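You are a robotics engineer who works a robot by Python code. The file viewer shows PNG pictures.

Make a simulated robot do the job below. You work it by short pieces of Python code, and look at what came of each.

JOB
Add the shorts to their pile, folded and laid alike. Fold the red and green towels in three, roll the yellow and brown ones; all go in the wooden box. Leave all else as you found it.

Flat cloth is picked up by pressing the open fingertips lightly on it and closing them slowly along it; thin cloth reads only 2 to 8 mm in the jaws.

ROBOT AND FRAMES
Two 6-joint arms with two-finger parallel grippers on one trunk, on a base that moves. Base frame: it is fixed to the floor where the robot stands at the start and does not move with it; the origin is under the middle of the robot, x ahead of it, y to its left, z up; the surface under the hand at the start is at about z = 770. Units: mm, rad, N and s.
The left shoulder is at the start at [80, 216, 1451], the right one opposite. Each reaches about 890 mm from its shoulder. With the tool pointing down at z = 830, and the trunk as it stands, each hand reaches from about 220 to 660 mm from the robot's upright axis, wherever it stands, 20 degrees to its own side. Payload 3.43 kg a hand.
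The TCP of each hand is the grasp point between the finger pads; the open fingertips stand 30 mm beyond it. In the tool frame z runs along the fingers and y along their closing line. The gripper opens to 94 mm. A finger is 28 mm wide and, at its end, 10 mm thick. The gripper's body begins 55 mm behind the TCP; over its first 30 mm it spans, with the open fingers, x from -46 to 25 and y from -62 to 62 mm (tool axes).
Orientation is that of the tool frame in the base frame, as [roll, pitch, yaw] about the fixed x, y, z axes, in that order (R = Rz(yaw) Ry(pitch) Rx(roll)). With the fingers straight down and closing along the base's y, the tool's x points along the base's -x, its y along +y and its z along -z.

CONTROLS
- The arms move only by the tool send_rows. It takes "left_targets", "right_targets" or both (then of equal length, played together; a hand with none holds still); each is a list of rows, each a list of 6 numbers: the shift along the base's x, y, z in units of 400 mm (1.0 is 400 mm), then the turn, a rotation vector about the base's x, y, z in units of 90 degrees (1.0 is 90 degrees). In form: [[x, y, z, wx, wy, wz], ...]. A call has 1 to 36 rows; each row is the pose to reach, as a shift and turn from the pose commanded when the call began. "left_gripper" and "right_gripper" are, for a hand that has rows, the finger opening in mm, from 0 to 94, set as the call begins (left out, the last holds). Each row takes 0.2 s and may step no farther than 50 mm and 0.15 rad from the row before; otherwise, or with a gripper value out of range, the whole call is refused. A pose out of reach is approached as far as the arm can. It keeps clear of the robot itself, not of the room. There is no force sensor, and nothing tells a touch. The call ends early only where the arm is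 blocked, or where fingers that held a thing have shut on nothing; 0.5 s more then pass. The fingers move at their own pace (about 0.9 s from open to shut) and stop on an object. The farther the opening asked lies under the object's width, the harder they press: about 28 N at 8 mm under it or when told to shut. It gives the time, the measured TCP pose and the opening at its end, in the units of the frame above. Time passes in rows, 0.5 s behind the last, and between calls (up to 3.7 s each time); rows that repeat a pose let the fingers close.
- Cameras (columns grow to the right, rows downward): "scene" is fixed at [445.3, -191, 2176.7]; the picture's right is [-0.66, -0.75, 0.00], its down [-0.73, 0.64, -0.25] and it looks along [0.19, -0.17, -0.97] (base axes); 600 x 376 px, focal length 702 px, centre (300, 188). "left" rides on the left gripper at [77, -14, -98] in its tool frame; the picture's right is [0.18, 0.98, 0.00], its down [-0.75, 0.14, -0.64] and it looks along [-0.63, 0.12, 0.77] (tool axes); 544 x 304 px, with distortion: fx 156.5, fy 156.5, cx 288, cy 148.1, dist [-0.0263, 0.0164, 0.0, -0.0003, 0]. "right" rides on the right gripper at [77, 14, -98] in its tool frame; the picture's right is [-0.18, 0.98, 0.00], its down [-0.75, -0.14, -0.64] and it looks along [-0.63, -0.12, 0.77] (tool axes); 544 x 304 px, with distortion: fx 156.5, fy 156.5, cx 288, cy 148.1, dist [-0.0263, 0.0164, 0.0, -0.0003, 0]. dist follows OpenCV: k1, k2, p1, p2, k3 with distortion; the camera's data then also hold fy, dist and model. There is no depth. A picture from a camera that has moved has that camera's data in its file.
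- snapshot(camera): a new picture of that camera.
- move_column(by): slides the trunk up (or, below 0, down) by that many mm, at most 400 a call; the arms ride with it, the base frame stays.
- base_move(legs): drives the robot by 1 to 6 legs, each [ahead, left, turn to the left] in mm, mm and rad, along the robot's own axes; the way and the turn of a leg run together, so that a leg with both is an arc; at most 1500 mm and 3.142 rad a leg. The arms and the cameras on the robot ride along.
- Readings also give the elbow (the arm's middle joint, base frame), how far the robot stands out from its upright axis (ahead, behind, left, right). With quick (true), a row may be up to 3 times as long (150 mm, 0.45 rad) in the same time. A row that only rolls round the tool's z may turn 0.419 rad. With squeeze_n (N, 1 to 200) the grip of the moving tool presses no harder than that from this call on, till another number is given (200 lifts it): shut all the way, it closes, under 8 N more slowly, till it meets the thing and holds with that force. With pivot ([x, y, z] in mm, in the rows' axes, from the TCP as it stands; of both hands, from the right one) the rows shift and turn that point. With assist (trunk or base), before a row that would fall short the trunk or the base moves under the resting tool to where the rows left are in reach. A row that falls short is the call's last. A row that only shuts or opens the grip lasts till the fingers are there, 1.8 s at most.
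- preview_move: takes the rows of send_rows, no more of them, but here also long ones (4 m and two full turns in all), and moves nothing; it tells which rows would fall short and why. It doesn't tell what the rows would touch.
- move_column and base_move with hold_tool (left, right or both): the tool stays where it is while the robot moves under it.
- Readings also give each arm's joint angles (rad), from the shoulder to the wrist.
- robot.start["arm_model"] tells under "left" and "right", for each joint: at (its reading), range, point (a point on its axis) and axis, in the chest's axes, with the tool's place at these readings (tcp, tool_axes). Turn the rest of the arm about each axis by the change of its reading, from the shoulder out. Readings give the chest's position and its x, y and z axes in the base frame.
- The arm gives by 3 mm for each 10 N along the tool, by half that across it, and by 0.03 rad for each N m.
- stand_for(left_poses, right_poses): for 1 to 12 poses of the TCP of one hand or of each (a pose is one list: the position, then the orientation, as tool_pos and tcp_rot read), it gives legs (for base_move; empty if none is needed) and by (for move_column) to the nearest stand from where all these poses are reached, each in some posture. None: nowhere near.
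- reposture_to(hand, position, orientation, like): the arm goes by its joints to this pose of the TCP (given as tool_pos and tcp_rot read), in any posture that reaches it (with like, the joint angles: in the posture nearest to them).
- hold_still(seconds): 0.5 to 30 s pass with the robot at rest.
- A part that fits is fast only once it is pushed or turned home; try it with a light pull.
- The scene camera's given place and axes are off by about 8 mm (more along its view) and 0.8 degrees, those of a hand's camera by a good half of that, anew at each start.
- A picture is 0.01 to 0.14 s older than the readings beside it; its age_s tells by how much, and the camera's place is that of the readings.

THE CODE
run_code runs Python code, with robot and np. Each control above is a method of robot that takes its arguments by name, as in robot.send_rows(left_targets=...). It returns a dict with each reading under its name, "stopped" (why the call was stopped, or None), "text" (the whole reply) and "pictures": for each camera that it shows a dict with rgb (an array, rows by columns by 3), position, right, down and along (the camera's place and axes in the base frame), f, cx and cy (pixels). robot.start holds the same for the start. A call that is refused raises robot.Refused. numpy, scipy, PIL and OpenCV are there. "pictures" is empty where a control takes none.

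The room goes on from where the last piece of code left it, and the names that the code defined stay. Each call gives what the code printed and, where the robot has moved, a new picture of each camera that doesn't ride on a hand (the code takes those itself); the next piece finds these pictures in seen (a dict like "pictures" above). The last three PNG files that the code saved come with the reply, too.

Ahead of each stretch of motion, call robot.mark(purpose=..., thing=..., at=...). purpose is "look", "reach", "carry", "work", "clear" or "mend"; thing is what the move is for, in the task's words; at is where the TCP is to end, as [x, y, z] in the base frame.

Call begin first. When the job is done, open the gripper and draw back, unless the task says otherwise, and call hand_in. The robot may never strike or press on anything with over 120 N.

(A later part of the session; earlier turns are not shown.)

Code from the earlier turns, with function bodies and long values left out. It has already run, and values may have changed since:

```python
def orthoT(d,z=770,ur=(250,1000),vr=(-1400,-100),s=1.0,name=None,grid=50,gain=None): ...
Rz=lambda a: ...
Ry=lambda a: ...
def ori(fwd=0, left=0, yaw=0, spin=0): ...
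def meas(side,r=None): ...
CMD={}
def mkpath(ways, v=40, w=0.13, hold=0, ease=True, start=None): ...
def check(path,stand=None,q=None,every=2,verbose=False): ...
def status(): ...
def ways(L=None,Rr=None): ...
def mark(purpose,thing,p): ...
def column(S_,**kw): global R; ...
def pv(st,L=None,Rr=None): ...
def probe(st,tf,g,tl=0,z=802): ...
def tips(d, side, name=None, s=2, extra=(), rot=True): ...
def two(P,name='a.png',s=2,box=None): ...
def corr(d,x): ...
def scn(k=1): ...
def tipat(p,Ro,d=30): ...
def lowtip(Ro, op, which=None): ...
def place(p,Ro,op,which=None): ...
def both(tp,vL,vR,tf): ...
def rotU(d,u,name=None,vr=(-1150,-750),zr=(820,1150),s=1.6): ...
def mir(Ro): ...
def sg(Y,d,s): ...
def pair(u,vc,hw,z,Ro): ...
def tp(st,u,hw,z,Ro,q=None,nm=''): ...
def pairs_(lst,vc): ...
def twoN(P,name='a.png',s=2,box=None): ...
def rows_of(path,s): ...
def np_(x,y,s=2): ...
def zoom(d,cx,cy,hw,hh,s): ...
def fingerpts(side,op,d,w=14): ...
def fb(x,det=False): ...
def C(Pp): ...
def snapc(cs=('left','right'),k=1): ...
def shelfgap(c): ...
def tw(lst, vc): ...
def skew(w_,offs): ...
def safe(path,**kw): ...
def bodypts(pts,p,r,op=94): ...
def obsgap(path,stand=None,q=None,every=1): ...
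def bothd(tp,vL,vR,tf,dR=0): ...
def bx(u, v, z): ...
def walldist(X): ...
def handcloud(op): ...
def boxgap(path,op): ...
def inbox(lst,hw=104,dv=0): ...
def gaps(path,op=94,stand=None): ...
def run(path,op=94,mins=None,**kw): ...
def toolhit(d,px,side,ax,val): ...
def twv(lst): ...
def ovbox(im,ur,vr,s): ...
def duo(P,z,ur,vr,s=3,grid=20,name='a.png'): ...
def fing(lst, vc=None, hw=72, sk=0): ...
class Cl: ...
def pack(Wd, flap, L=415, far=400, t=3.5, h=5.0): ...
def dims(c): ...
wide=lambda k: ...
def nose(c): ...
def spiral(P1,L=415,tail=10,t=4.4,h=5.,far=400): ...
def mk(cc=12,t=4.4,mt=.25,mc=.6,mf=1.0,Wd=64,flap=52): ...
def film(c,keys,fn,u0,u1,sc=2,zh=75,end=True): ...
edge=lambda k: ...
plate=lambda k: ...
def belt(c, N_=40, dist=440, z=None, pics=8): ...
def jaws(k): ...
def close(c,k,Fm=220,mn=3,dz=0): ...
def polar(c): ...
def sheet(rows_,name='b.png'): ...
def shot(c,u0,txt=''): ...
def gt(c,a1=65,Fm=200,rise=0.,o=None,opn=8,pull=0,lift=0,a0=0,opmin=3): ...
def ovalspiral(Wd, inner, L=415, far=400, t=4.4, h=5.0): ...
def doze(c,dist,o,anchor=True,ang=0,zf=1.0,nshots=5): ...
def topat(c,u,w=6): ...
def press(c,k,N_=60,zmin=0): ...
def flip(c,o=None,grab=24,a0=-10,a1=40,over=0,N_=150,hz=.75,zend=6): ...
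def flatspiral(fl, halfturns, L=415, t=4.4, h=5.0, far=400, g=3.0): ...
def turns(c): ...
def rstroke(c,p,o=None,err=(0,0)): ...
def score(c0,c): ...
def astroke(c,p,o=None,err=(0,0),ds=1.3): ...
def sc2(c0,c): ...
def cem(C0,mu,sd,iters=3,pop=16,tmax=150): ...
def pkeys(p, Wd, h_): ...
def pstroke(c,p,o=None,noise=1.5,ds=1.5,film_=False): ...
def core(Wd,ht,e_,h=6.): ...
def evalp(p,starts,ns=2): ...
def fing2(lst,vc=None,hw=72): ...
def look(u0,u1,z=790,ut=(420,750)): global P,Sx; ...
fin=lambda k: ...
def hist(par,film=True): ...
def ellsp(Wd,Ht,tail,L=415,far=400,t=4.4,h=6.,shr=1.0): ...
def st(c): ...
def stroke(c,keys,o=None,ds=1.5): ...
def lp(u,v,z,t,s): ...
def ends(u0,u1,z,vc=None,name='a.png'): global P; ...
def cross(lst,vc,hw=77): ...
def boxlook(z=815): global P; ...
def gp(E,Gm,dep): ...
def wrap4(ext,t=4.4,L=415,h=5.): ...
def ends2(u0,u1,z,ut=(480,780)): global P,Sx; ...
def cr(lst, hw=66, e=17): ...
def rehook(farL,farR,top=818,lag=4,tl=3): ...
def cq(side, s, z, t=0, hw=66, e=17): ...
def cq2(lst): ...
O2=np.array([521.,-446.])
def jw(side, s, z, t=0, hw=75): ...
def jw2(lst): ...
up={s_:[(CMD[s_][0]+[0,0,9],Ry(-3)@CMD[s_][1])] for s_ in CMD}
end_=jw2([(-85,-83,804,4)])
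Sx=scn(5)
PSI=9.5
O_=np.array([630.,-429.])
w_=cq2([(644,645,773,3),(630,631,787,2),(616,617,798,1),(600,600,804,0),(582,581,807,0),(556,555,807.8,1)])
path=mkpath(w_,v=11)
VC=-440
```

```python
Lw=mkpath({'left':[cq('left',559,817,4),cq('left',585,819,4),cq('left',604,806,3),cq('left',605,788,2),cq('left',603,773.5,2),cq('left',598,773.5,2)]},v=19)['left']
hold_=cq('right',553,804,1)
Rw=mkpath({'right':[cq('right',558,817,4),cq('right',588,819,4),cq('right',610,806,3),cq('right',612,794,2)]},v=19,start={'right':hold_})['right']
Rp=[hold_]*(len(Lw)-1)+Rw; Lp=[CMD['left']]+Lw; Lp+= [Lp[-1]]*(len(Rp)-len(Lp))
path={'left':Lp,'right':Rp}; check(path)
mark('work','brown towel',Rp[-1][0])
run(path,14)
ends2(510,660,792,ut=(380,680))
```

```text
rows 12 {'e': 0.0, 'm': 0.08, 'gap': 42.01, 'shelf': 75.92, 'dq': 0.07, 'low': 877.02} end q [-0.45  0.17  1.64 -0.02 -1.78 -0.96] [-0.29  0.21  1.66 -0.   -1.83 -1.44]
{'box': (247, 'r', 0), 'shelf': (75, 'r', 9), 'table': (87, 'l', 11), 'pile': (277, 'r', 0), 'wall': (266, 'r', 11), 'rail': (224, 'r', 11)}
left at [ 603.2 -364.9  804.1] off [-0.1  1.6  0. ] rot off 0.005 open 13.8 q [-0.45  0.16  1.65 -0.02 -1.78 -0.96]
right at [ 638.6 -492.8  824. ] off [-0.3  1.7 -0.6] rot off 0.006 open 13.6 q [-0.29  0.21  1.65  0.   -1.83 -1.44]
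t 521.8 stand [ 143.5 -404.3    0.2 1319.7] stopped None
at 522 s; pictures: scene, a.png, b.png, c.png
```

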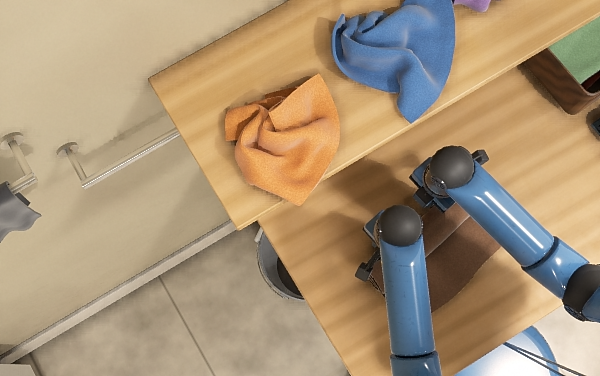

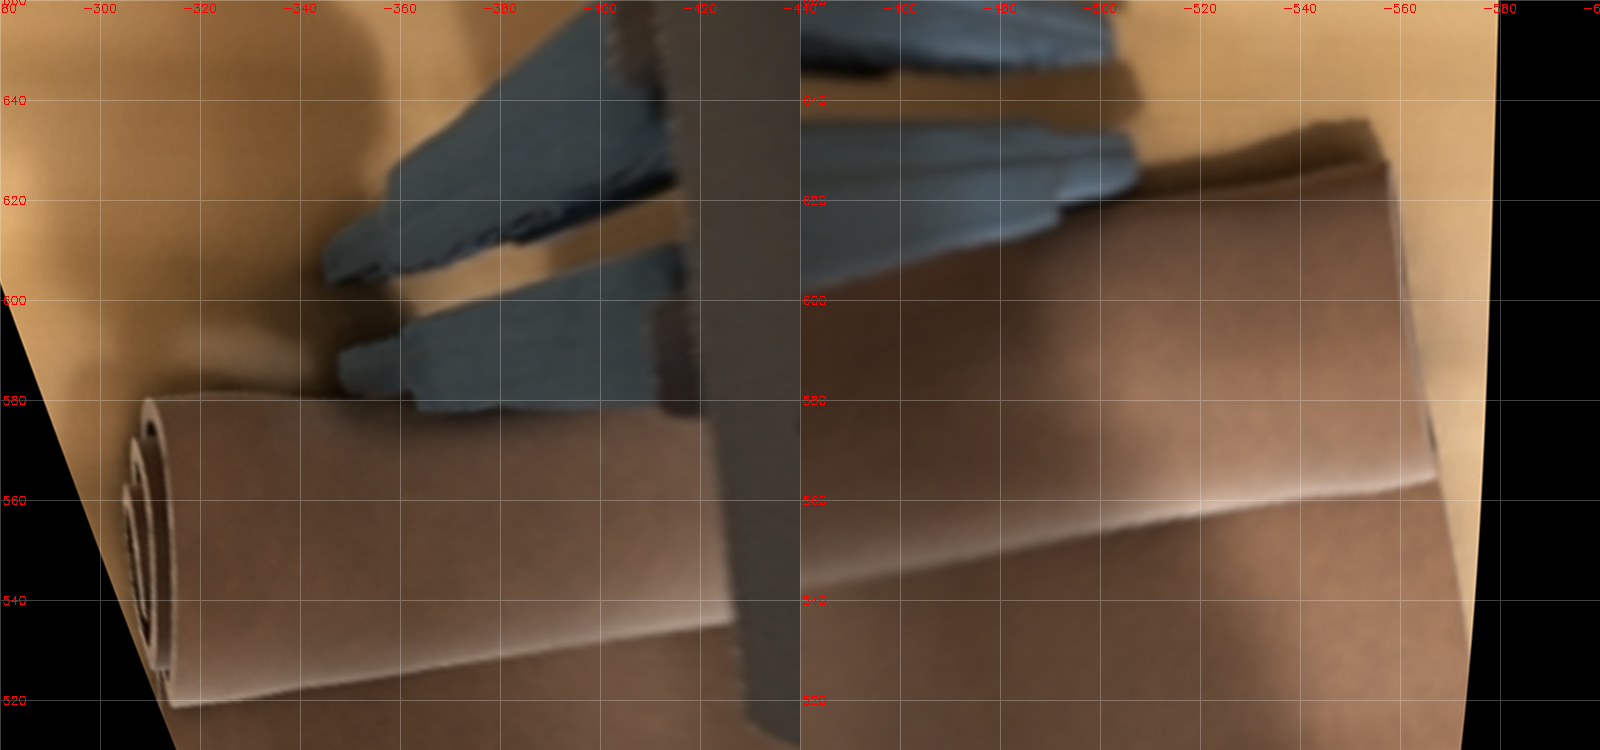

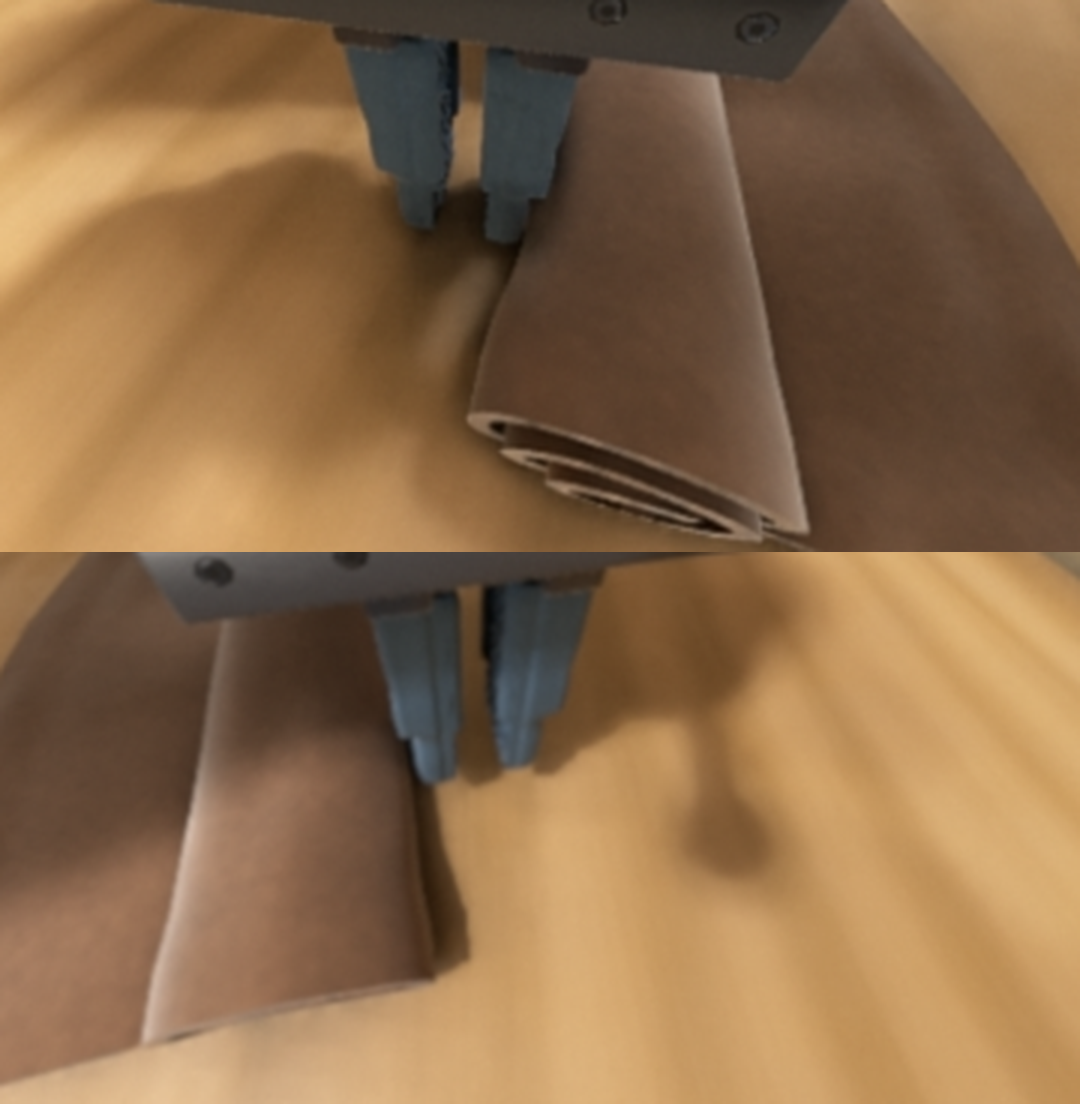

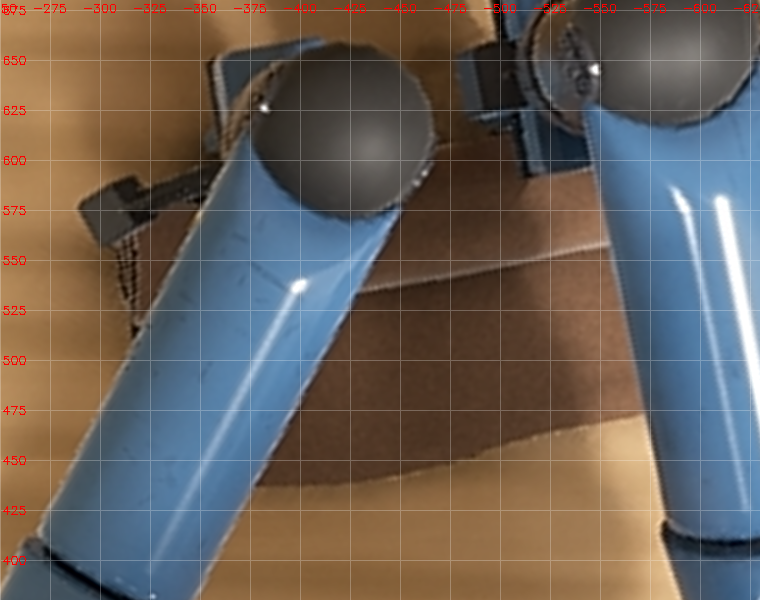

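```python
status(); print(PSI,O_,VC)
ends2(420,680,790,ut=(380,700))
```

```text
left at [ 603.2 -364.9  804.1] off [-0.1  1.6  0. ] rot off 0.005 open 13.8 q [-0.45  0.16  1.65 -0.02 -1.78 -0.96]
right at [ 638.6 -492.8  824. ] off [-0.3  1.7 -0.6] rot off 0.006 open 13.6 q [-0.29  0.21  1.65  0.   -1.83 -1.44]
t 521.8 stand [ 143.5 -404.3    0.2 1319.7] stopped None
9.5 [ 630. -429.] -440
at 522 s; pictures: a.png, b.png, c.png
```

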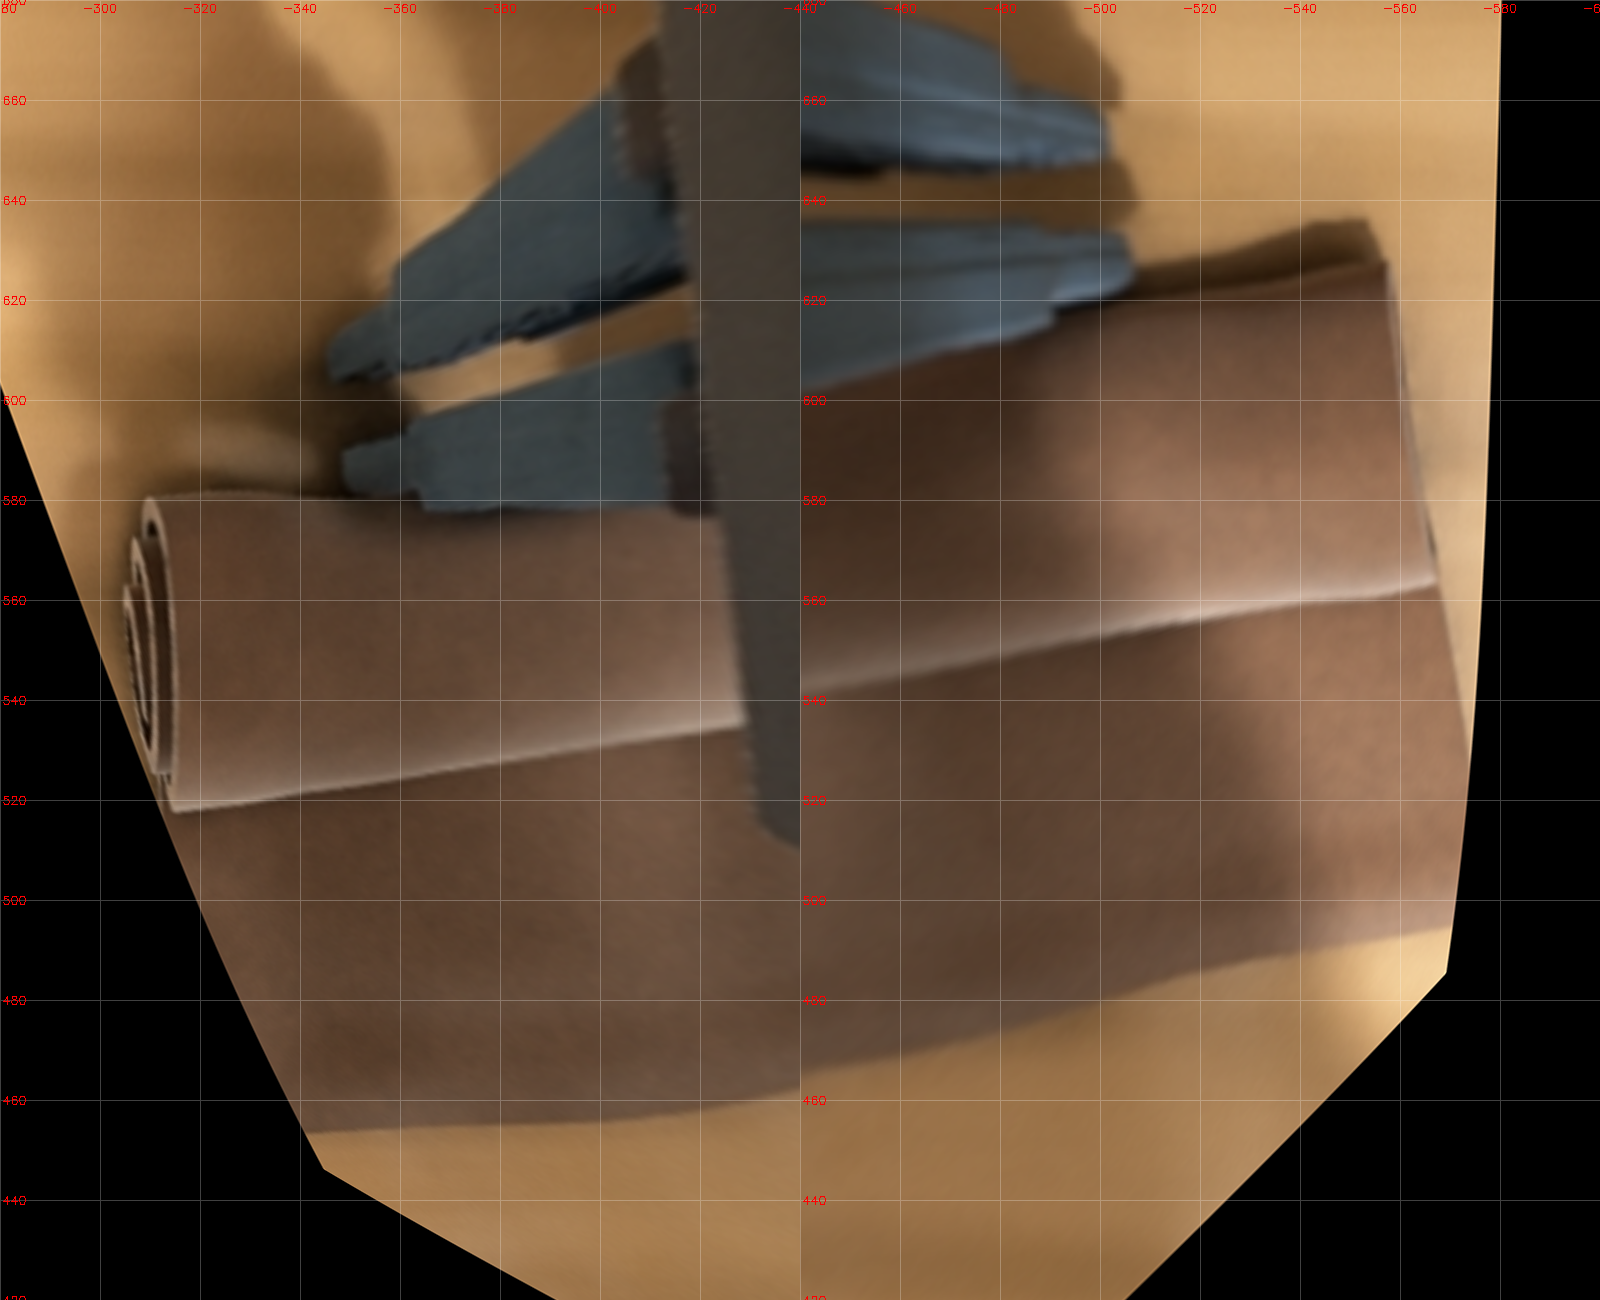

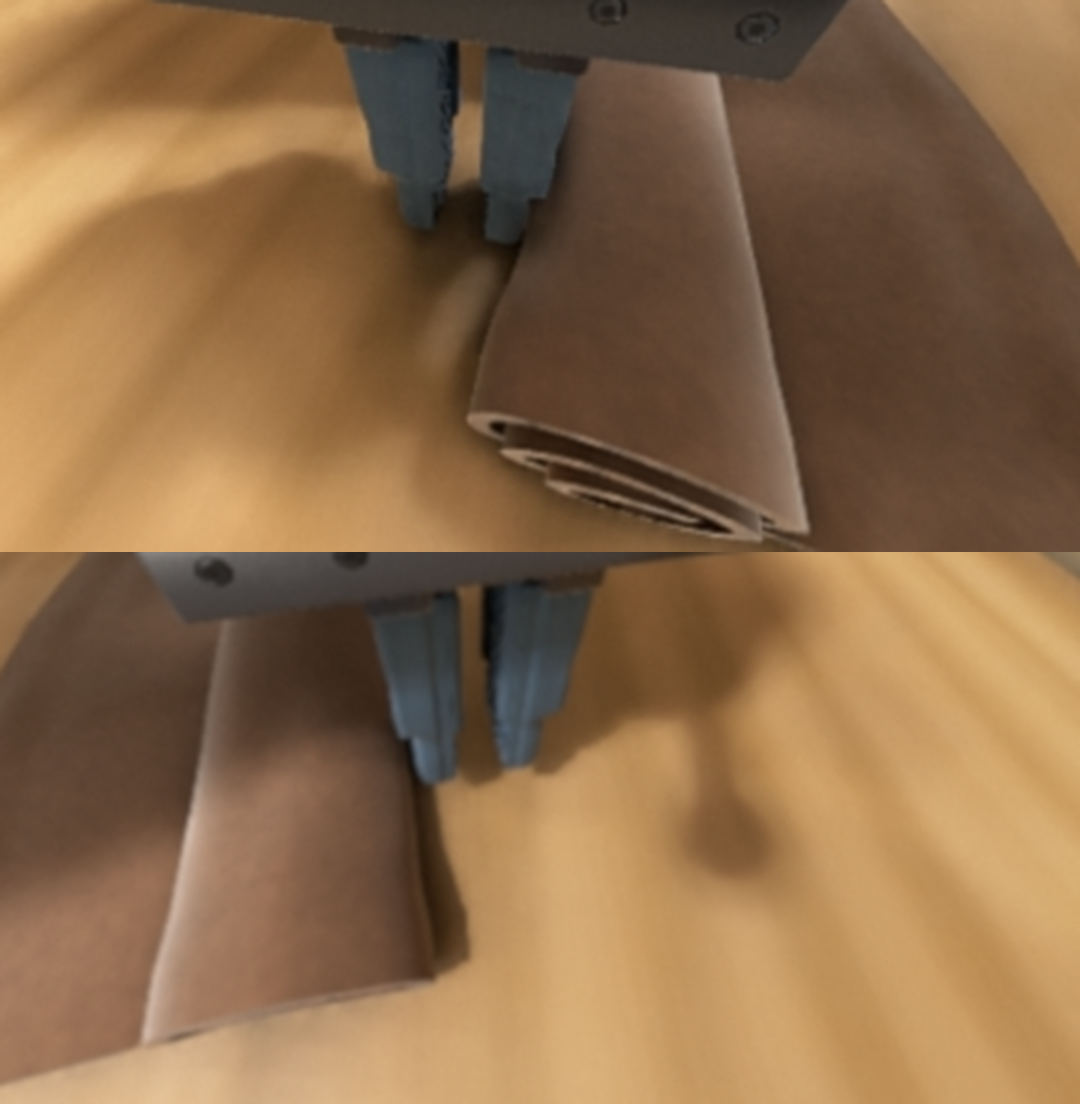

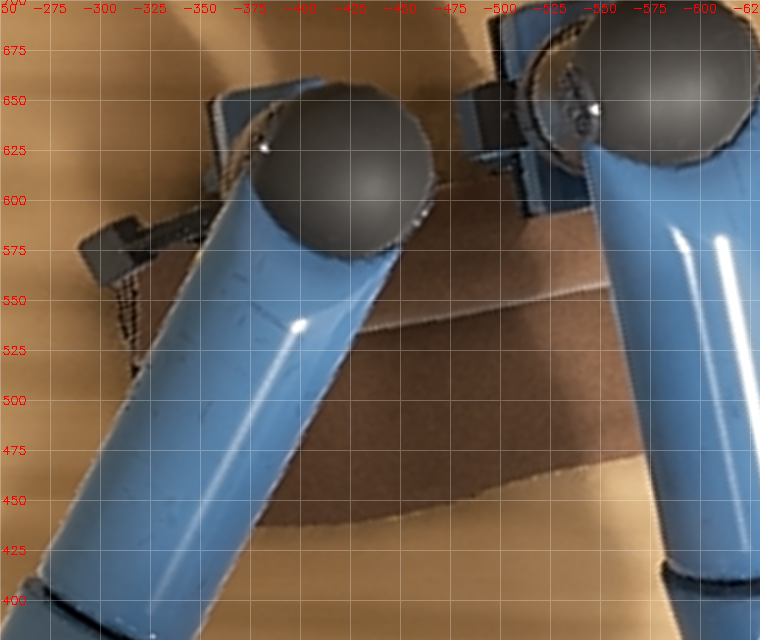

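```python
w_=cq2([(598,612,773.5,2)])
p1=mkpath({'left':[CMD['left']],'right':[cq('right',612,773.5,2)]},v=12)
st_={s:p1[s][-1] for s in p1}
p2=mkpath(cq2([(596,601,773,2),(582,586,787,2),(568,571,799,3),(553,555,806,3),(534,535,809,4)]),v=9,start=st_)
path={s:p1[s]+p2[s] for s in p1}
check(path)
mark('work','brown towel',path['right'][-1][0])
run(path,op=14); status()
ends2(400,660,790,ut=(380,700))
```

```text
rows 16 {'e': 0.0, 'm': 0.1, 'gap': 41.92, 'shelf': 84.89, 'dq': 0.04, 'low': 876.61} end q [-0.57  0.04  1.92 -0.05 -1.91 -0.86] [-0.32 -0.01  1.97 -0.01 -1.89 -1.41]
{'box': (247, 'r', 6), 'shelf': (88, 'r', 0), 'table': (86, 'l', 4), 'pile': (275, 'r', 15), 'wall': (266, 'r', 3), 'rail': (225, 'r', 0)}
left at [ 538.7 -375.9  839.3] off [-0.3  1.4 -0.8] rot off 0.005 open 13.8 q [-0.56  0.04  1.92 -0.05 -1.91 -0.86]
right at [ 561.3 -505.1  840.2] off [-0.6  2.2  0.1] rot off 0.004 open 13.6 q [-0.33 -0.    1.97 -0.01 -1.9  -1.4 ]
t 525.3 stand [ 143.5 -404.2    0.2 1319.7] stopped None
left at [ 538.7 -375.9  839.3] off [-0.3  1.4 -0.8] rot off 0.005 open 13.8 q [-0.56  0.04  1.92 -0.05 -1.91 -0.86]
right at [ 561.3 -505.1  840.2] off [-0.6  2.2  0.1] rot off 0.004 open 13.6 q [-0.33 -0.    1.97 -0.01 -1.9  -1.4 ]
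t 525.3 stand [ 143.5 -404.2    0.2 1319.7] stopped None
at 525 s; pictures: scene, a.png, b.png, c.png
```

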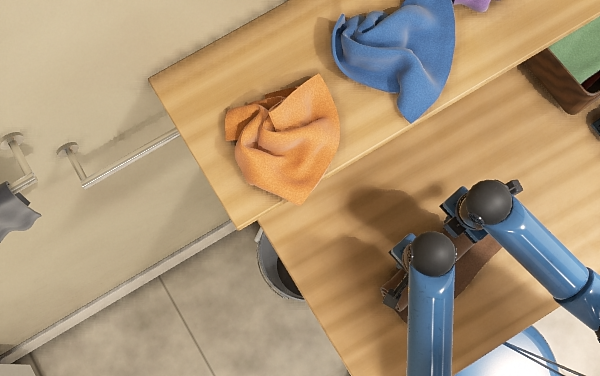

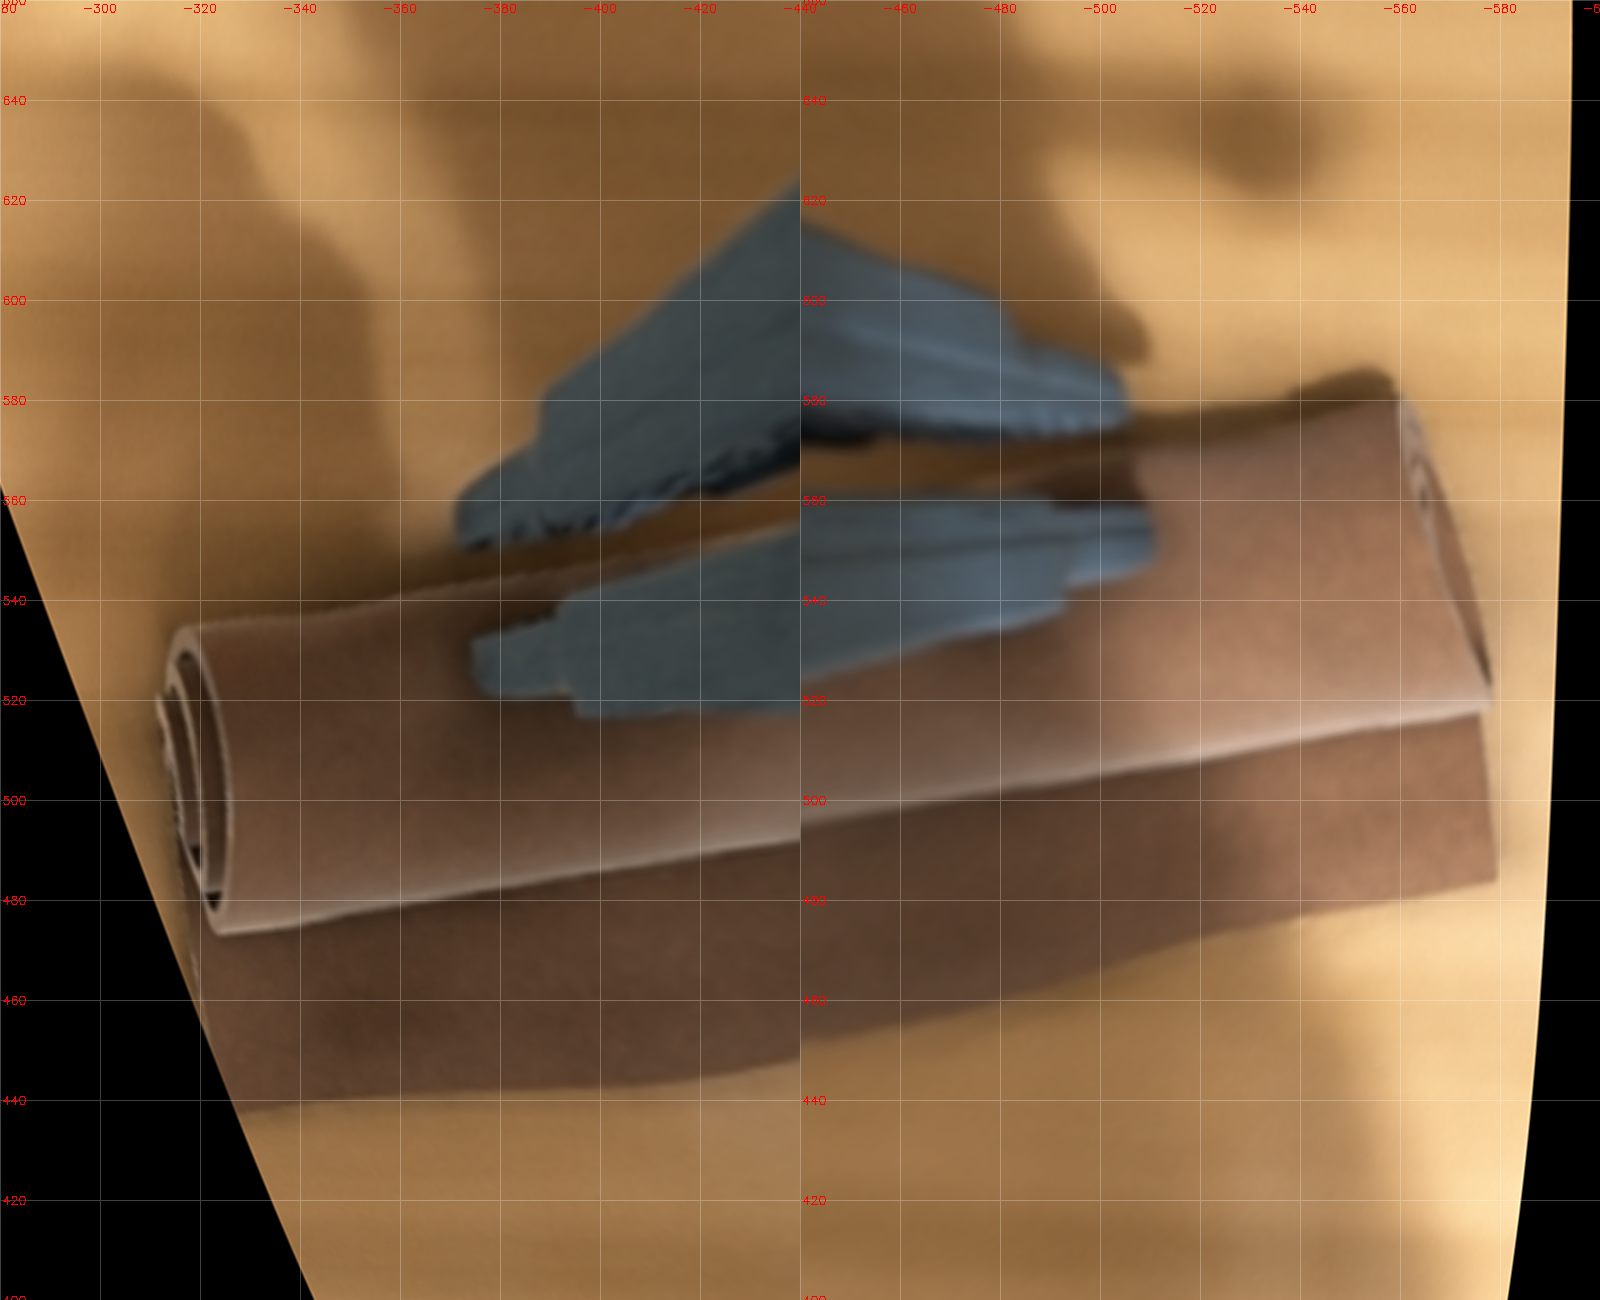

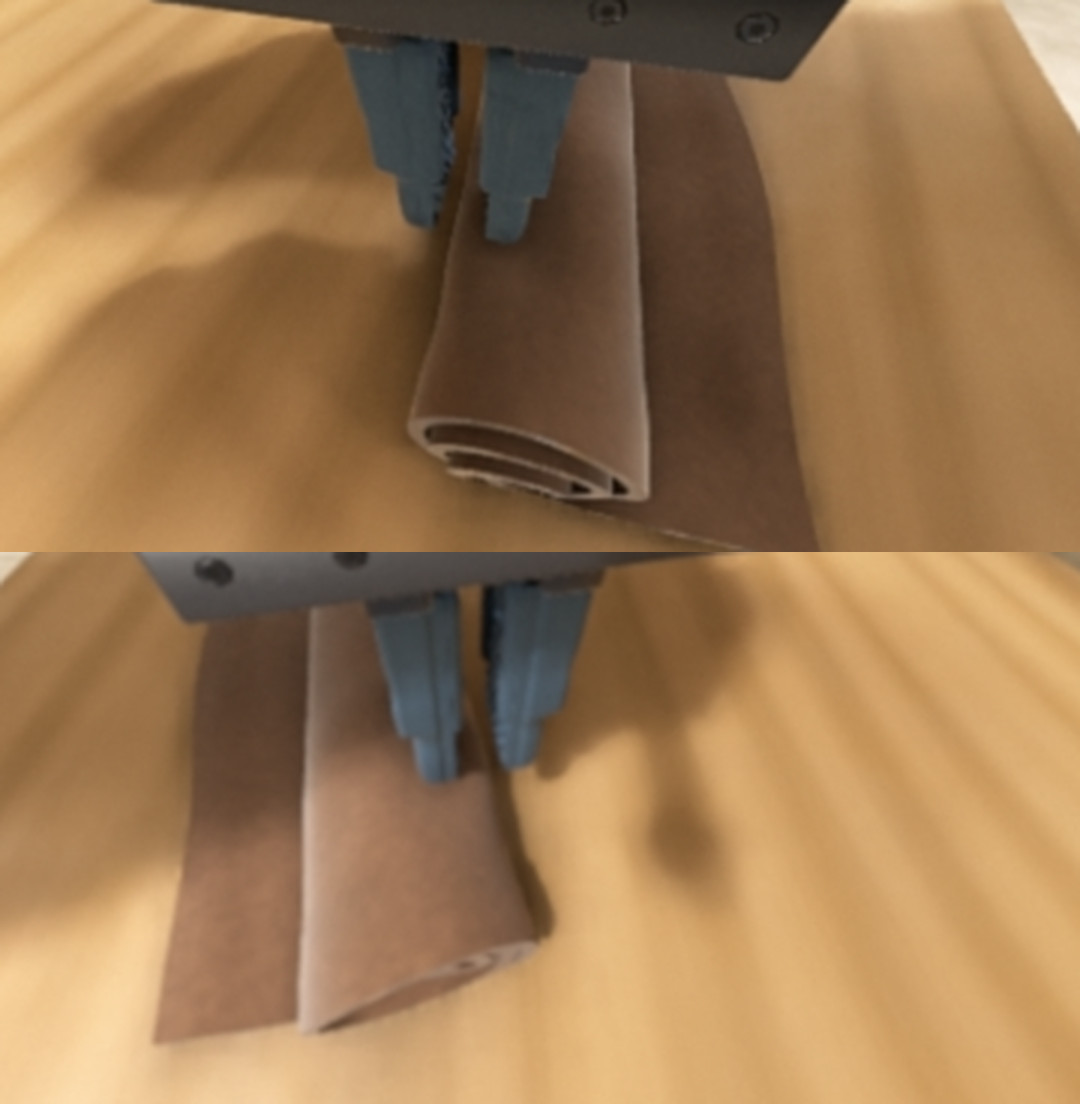

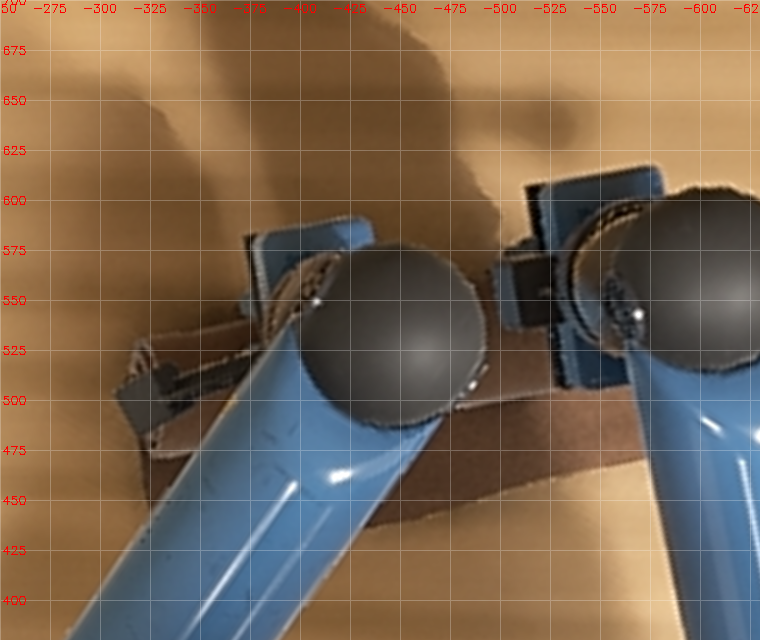

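```python
status()
pa=mkpath(cq2([(534,534.5,807.5,4)]),v=10)
wl=[cq('left',536,816,4),cq('left',556,816,4),cq('left',568,806,3)]
wr=[cq('right',534,807.5,4)]*3
path=mkpath({'left':wl,'right':wr},v=12)
check(path)
mark('work','brown towel',path['left'][-1][0])
run(path,op=14); status()
ends2(400,660,790,ut=(380,700))
```

```text
left at [ 538.7 -375.9  839.3] off [-0.3  1.4 -0.8] rot off 0.005 open 13.8 q [-0.56  0.04  1.92 -0.05 -1.91 -0.86]
right at [ 561.3 -505.1  840.2] off [-0.6  2.2  0.1] rot off 0.004 open 13.6 q [-0.33 -0.    1.97 -0.01 -1.9  -1.4 ]
t 525.3 stand [ 143.5 -404.2    0.2 1319.7] stopped None
rows 6 {'e': 0.0, 'm': 0.08, 'gap': 42.13, 'shelf': 113.0, 'dq': 0.03, 'low': 902.15} end q [-0.5   0.11  1.82 -0.03 -1.89 -0.92] [-0.32 -0.01  1.97 -0.01 -1.89 -1.41]
{'box': (248, 'r', 5), 'shelf': (117, 'l', 5), 'table': (119, 'l', 5), 'pile': (275, 'r', 5), 'wall': (329, 'l', 5), 'rail': (289, 'l', 5)}
left at [ 573.1 -370.   836.7] off [-0.   1.6 -0.1] rot off 0.004 open 13.8 q [-0.5   0.11  1.82 -0.04 -1.89 -0.92]
right at [ 560.5 -505.6  838.5] off [-0.3  1.9 -0.1] rot off 0.004 open 13.6 q [-0.33 -0.01  1.97 -0.01 -1.9  -1.41]
t 526.7 stand [ 143.7 -404.2    0.2 1319.7] stopped None
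left at [ 573.1 -370.   836.7] off [-0.   1.6 -0.1] rot off 0.004 open 13.8 q [-0.5   0.11  1.82 -0.04 -1.89 -0.92]
right at [ 560.5 -505.6  838.5] off [-0.3  1.9 -0.1] rot off 0.004 open 13.6 q [-0.33 -0.01  1.97 -0.01 -1.9  -1.41]
t 526.7 stand [ 143.7 -404.2    0.2 1319.7] stopped None
at 527 s; pictures: scene, a.png, b.png, c.png
```

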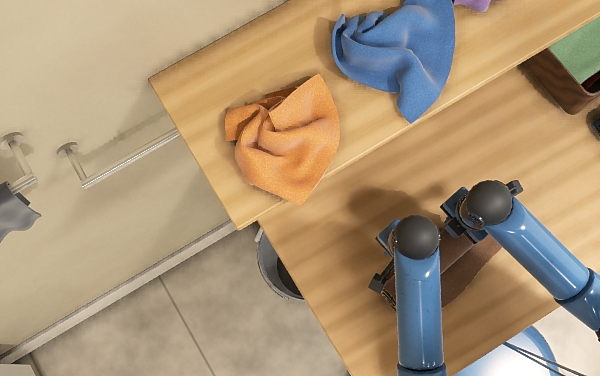

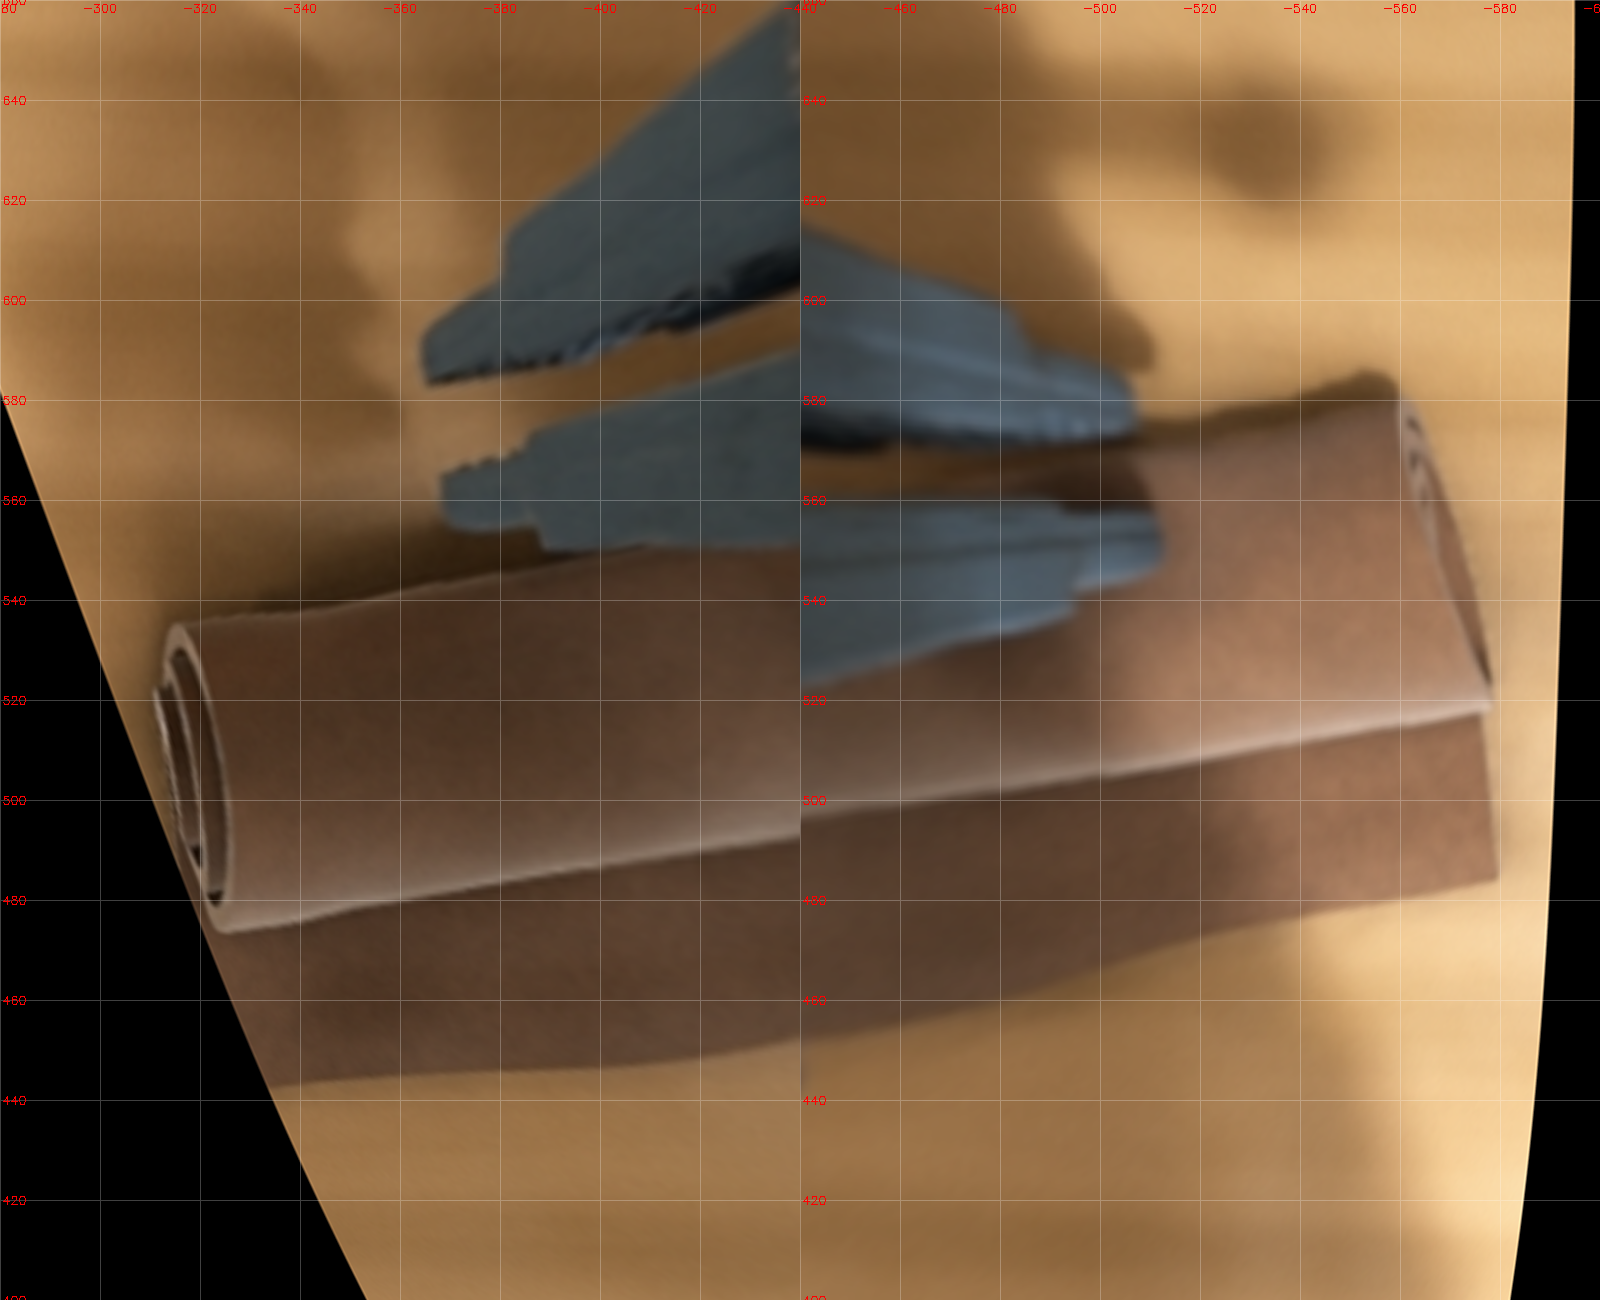

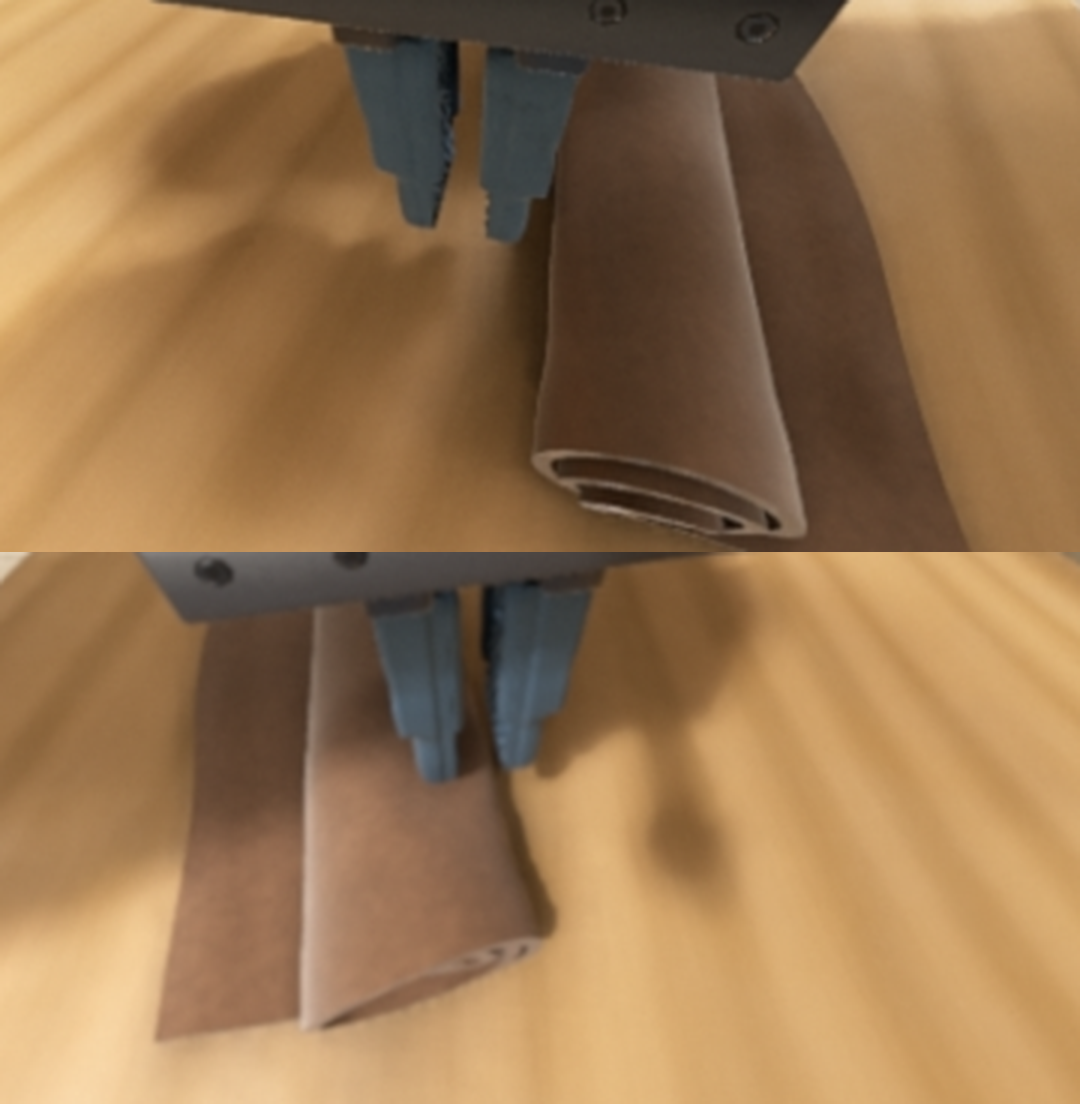

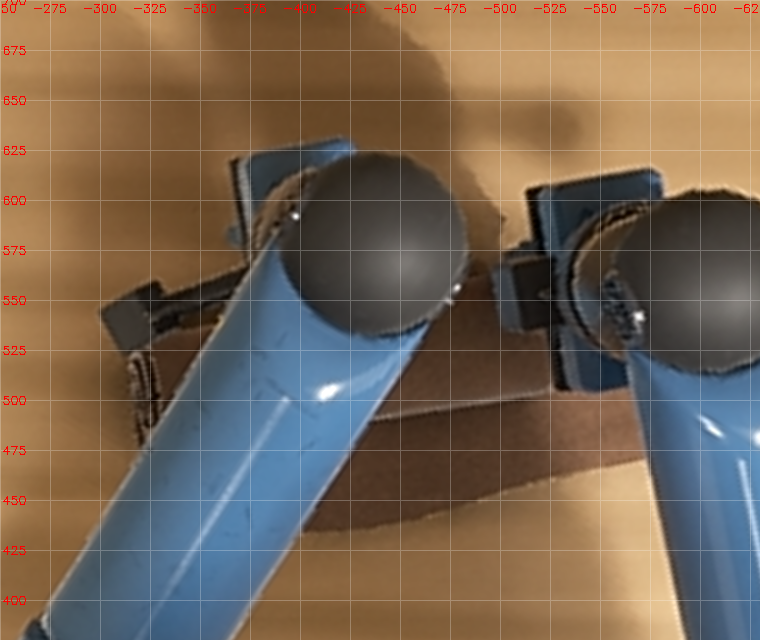

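```python
p1=mkpath({'left':[cq('left',567,788,2),cq('left',563,776,2),cq('left',557,773.5,2)],'right':[CMD['right']]*3},v=12)
st_={s:p1[s][-1] for s in p1}
p2=mkpath({'left':[st_['left']]*3,'right':[cq('right',536,816,4),cq('right',558,816,4),cq('right',571,806,3)]},v=12,start=st_)
path={s:p1[s]+p2[s] for s in p1}
check(path)
mark('work','brown towel',path['right'][-1][0])
run(path,op=14); status()
ends2(400,660,790,ut=(380,700))
```

```text
rows 11 {'e': 0.0, 'm': 0.09, 'gap': 45.0, 'shelf': 95.22, 'dq': 0.04, 'low': 877.02} end q [-0.51  0.08  1.76 -0.02 -1.81 -0.9 ] [-0.31  0.1   1.84 -0.01 -1.88 -1.43]
{'box': (248, 'r', 4), 'shelf': (99, 'r', 9), 'table': (87, 'l', 10), 'pile': (275, 'r', 4), 'wall': (308, 'r', 10), 'rail': (265, 'r', 10)}
left at [ 562.5 -372.2  803.5] off [-0.3  1.2 -0.6] rot off 0.007 open 13.8 q [-0.51  0.08  1.76 -0.03 -1.8  -0.9 ]
right at [ 597.6 -499.   836.5] off [-0.3  2.3 -0.3] rot off 0.000 open 13.6 q [-0.31  0.1   1.84 -0.01 -1.88 -1.42]
t 529.2 stand [ 143.7 -404.1    0.2 1319.7] stopped None
left at [ 562.5 -372.2  803.5] off [-0.3  1.2 -0.6] rot off 0.007 open 13.8 q [-0.51  0.08  1.76 -0.03 -1.8  -0.9 ]
right at [ 597.6 -499.   836.5] off [-0.3  2.3 -0.3] rot off 0.000 open 13.6 q [-0.31  0.1   1.84 -0.01 -1.88 -1.42]
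t 529.2 stand [ 143.7 -404.1    0.2 1319.7] stopped None
at 529 s; pictures: scene, a.png, b.png, c.png
```

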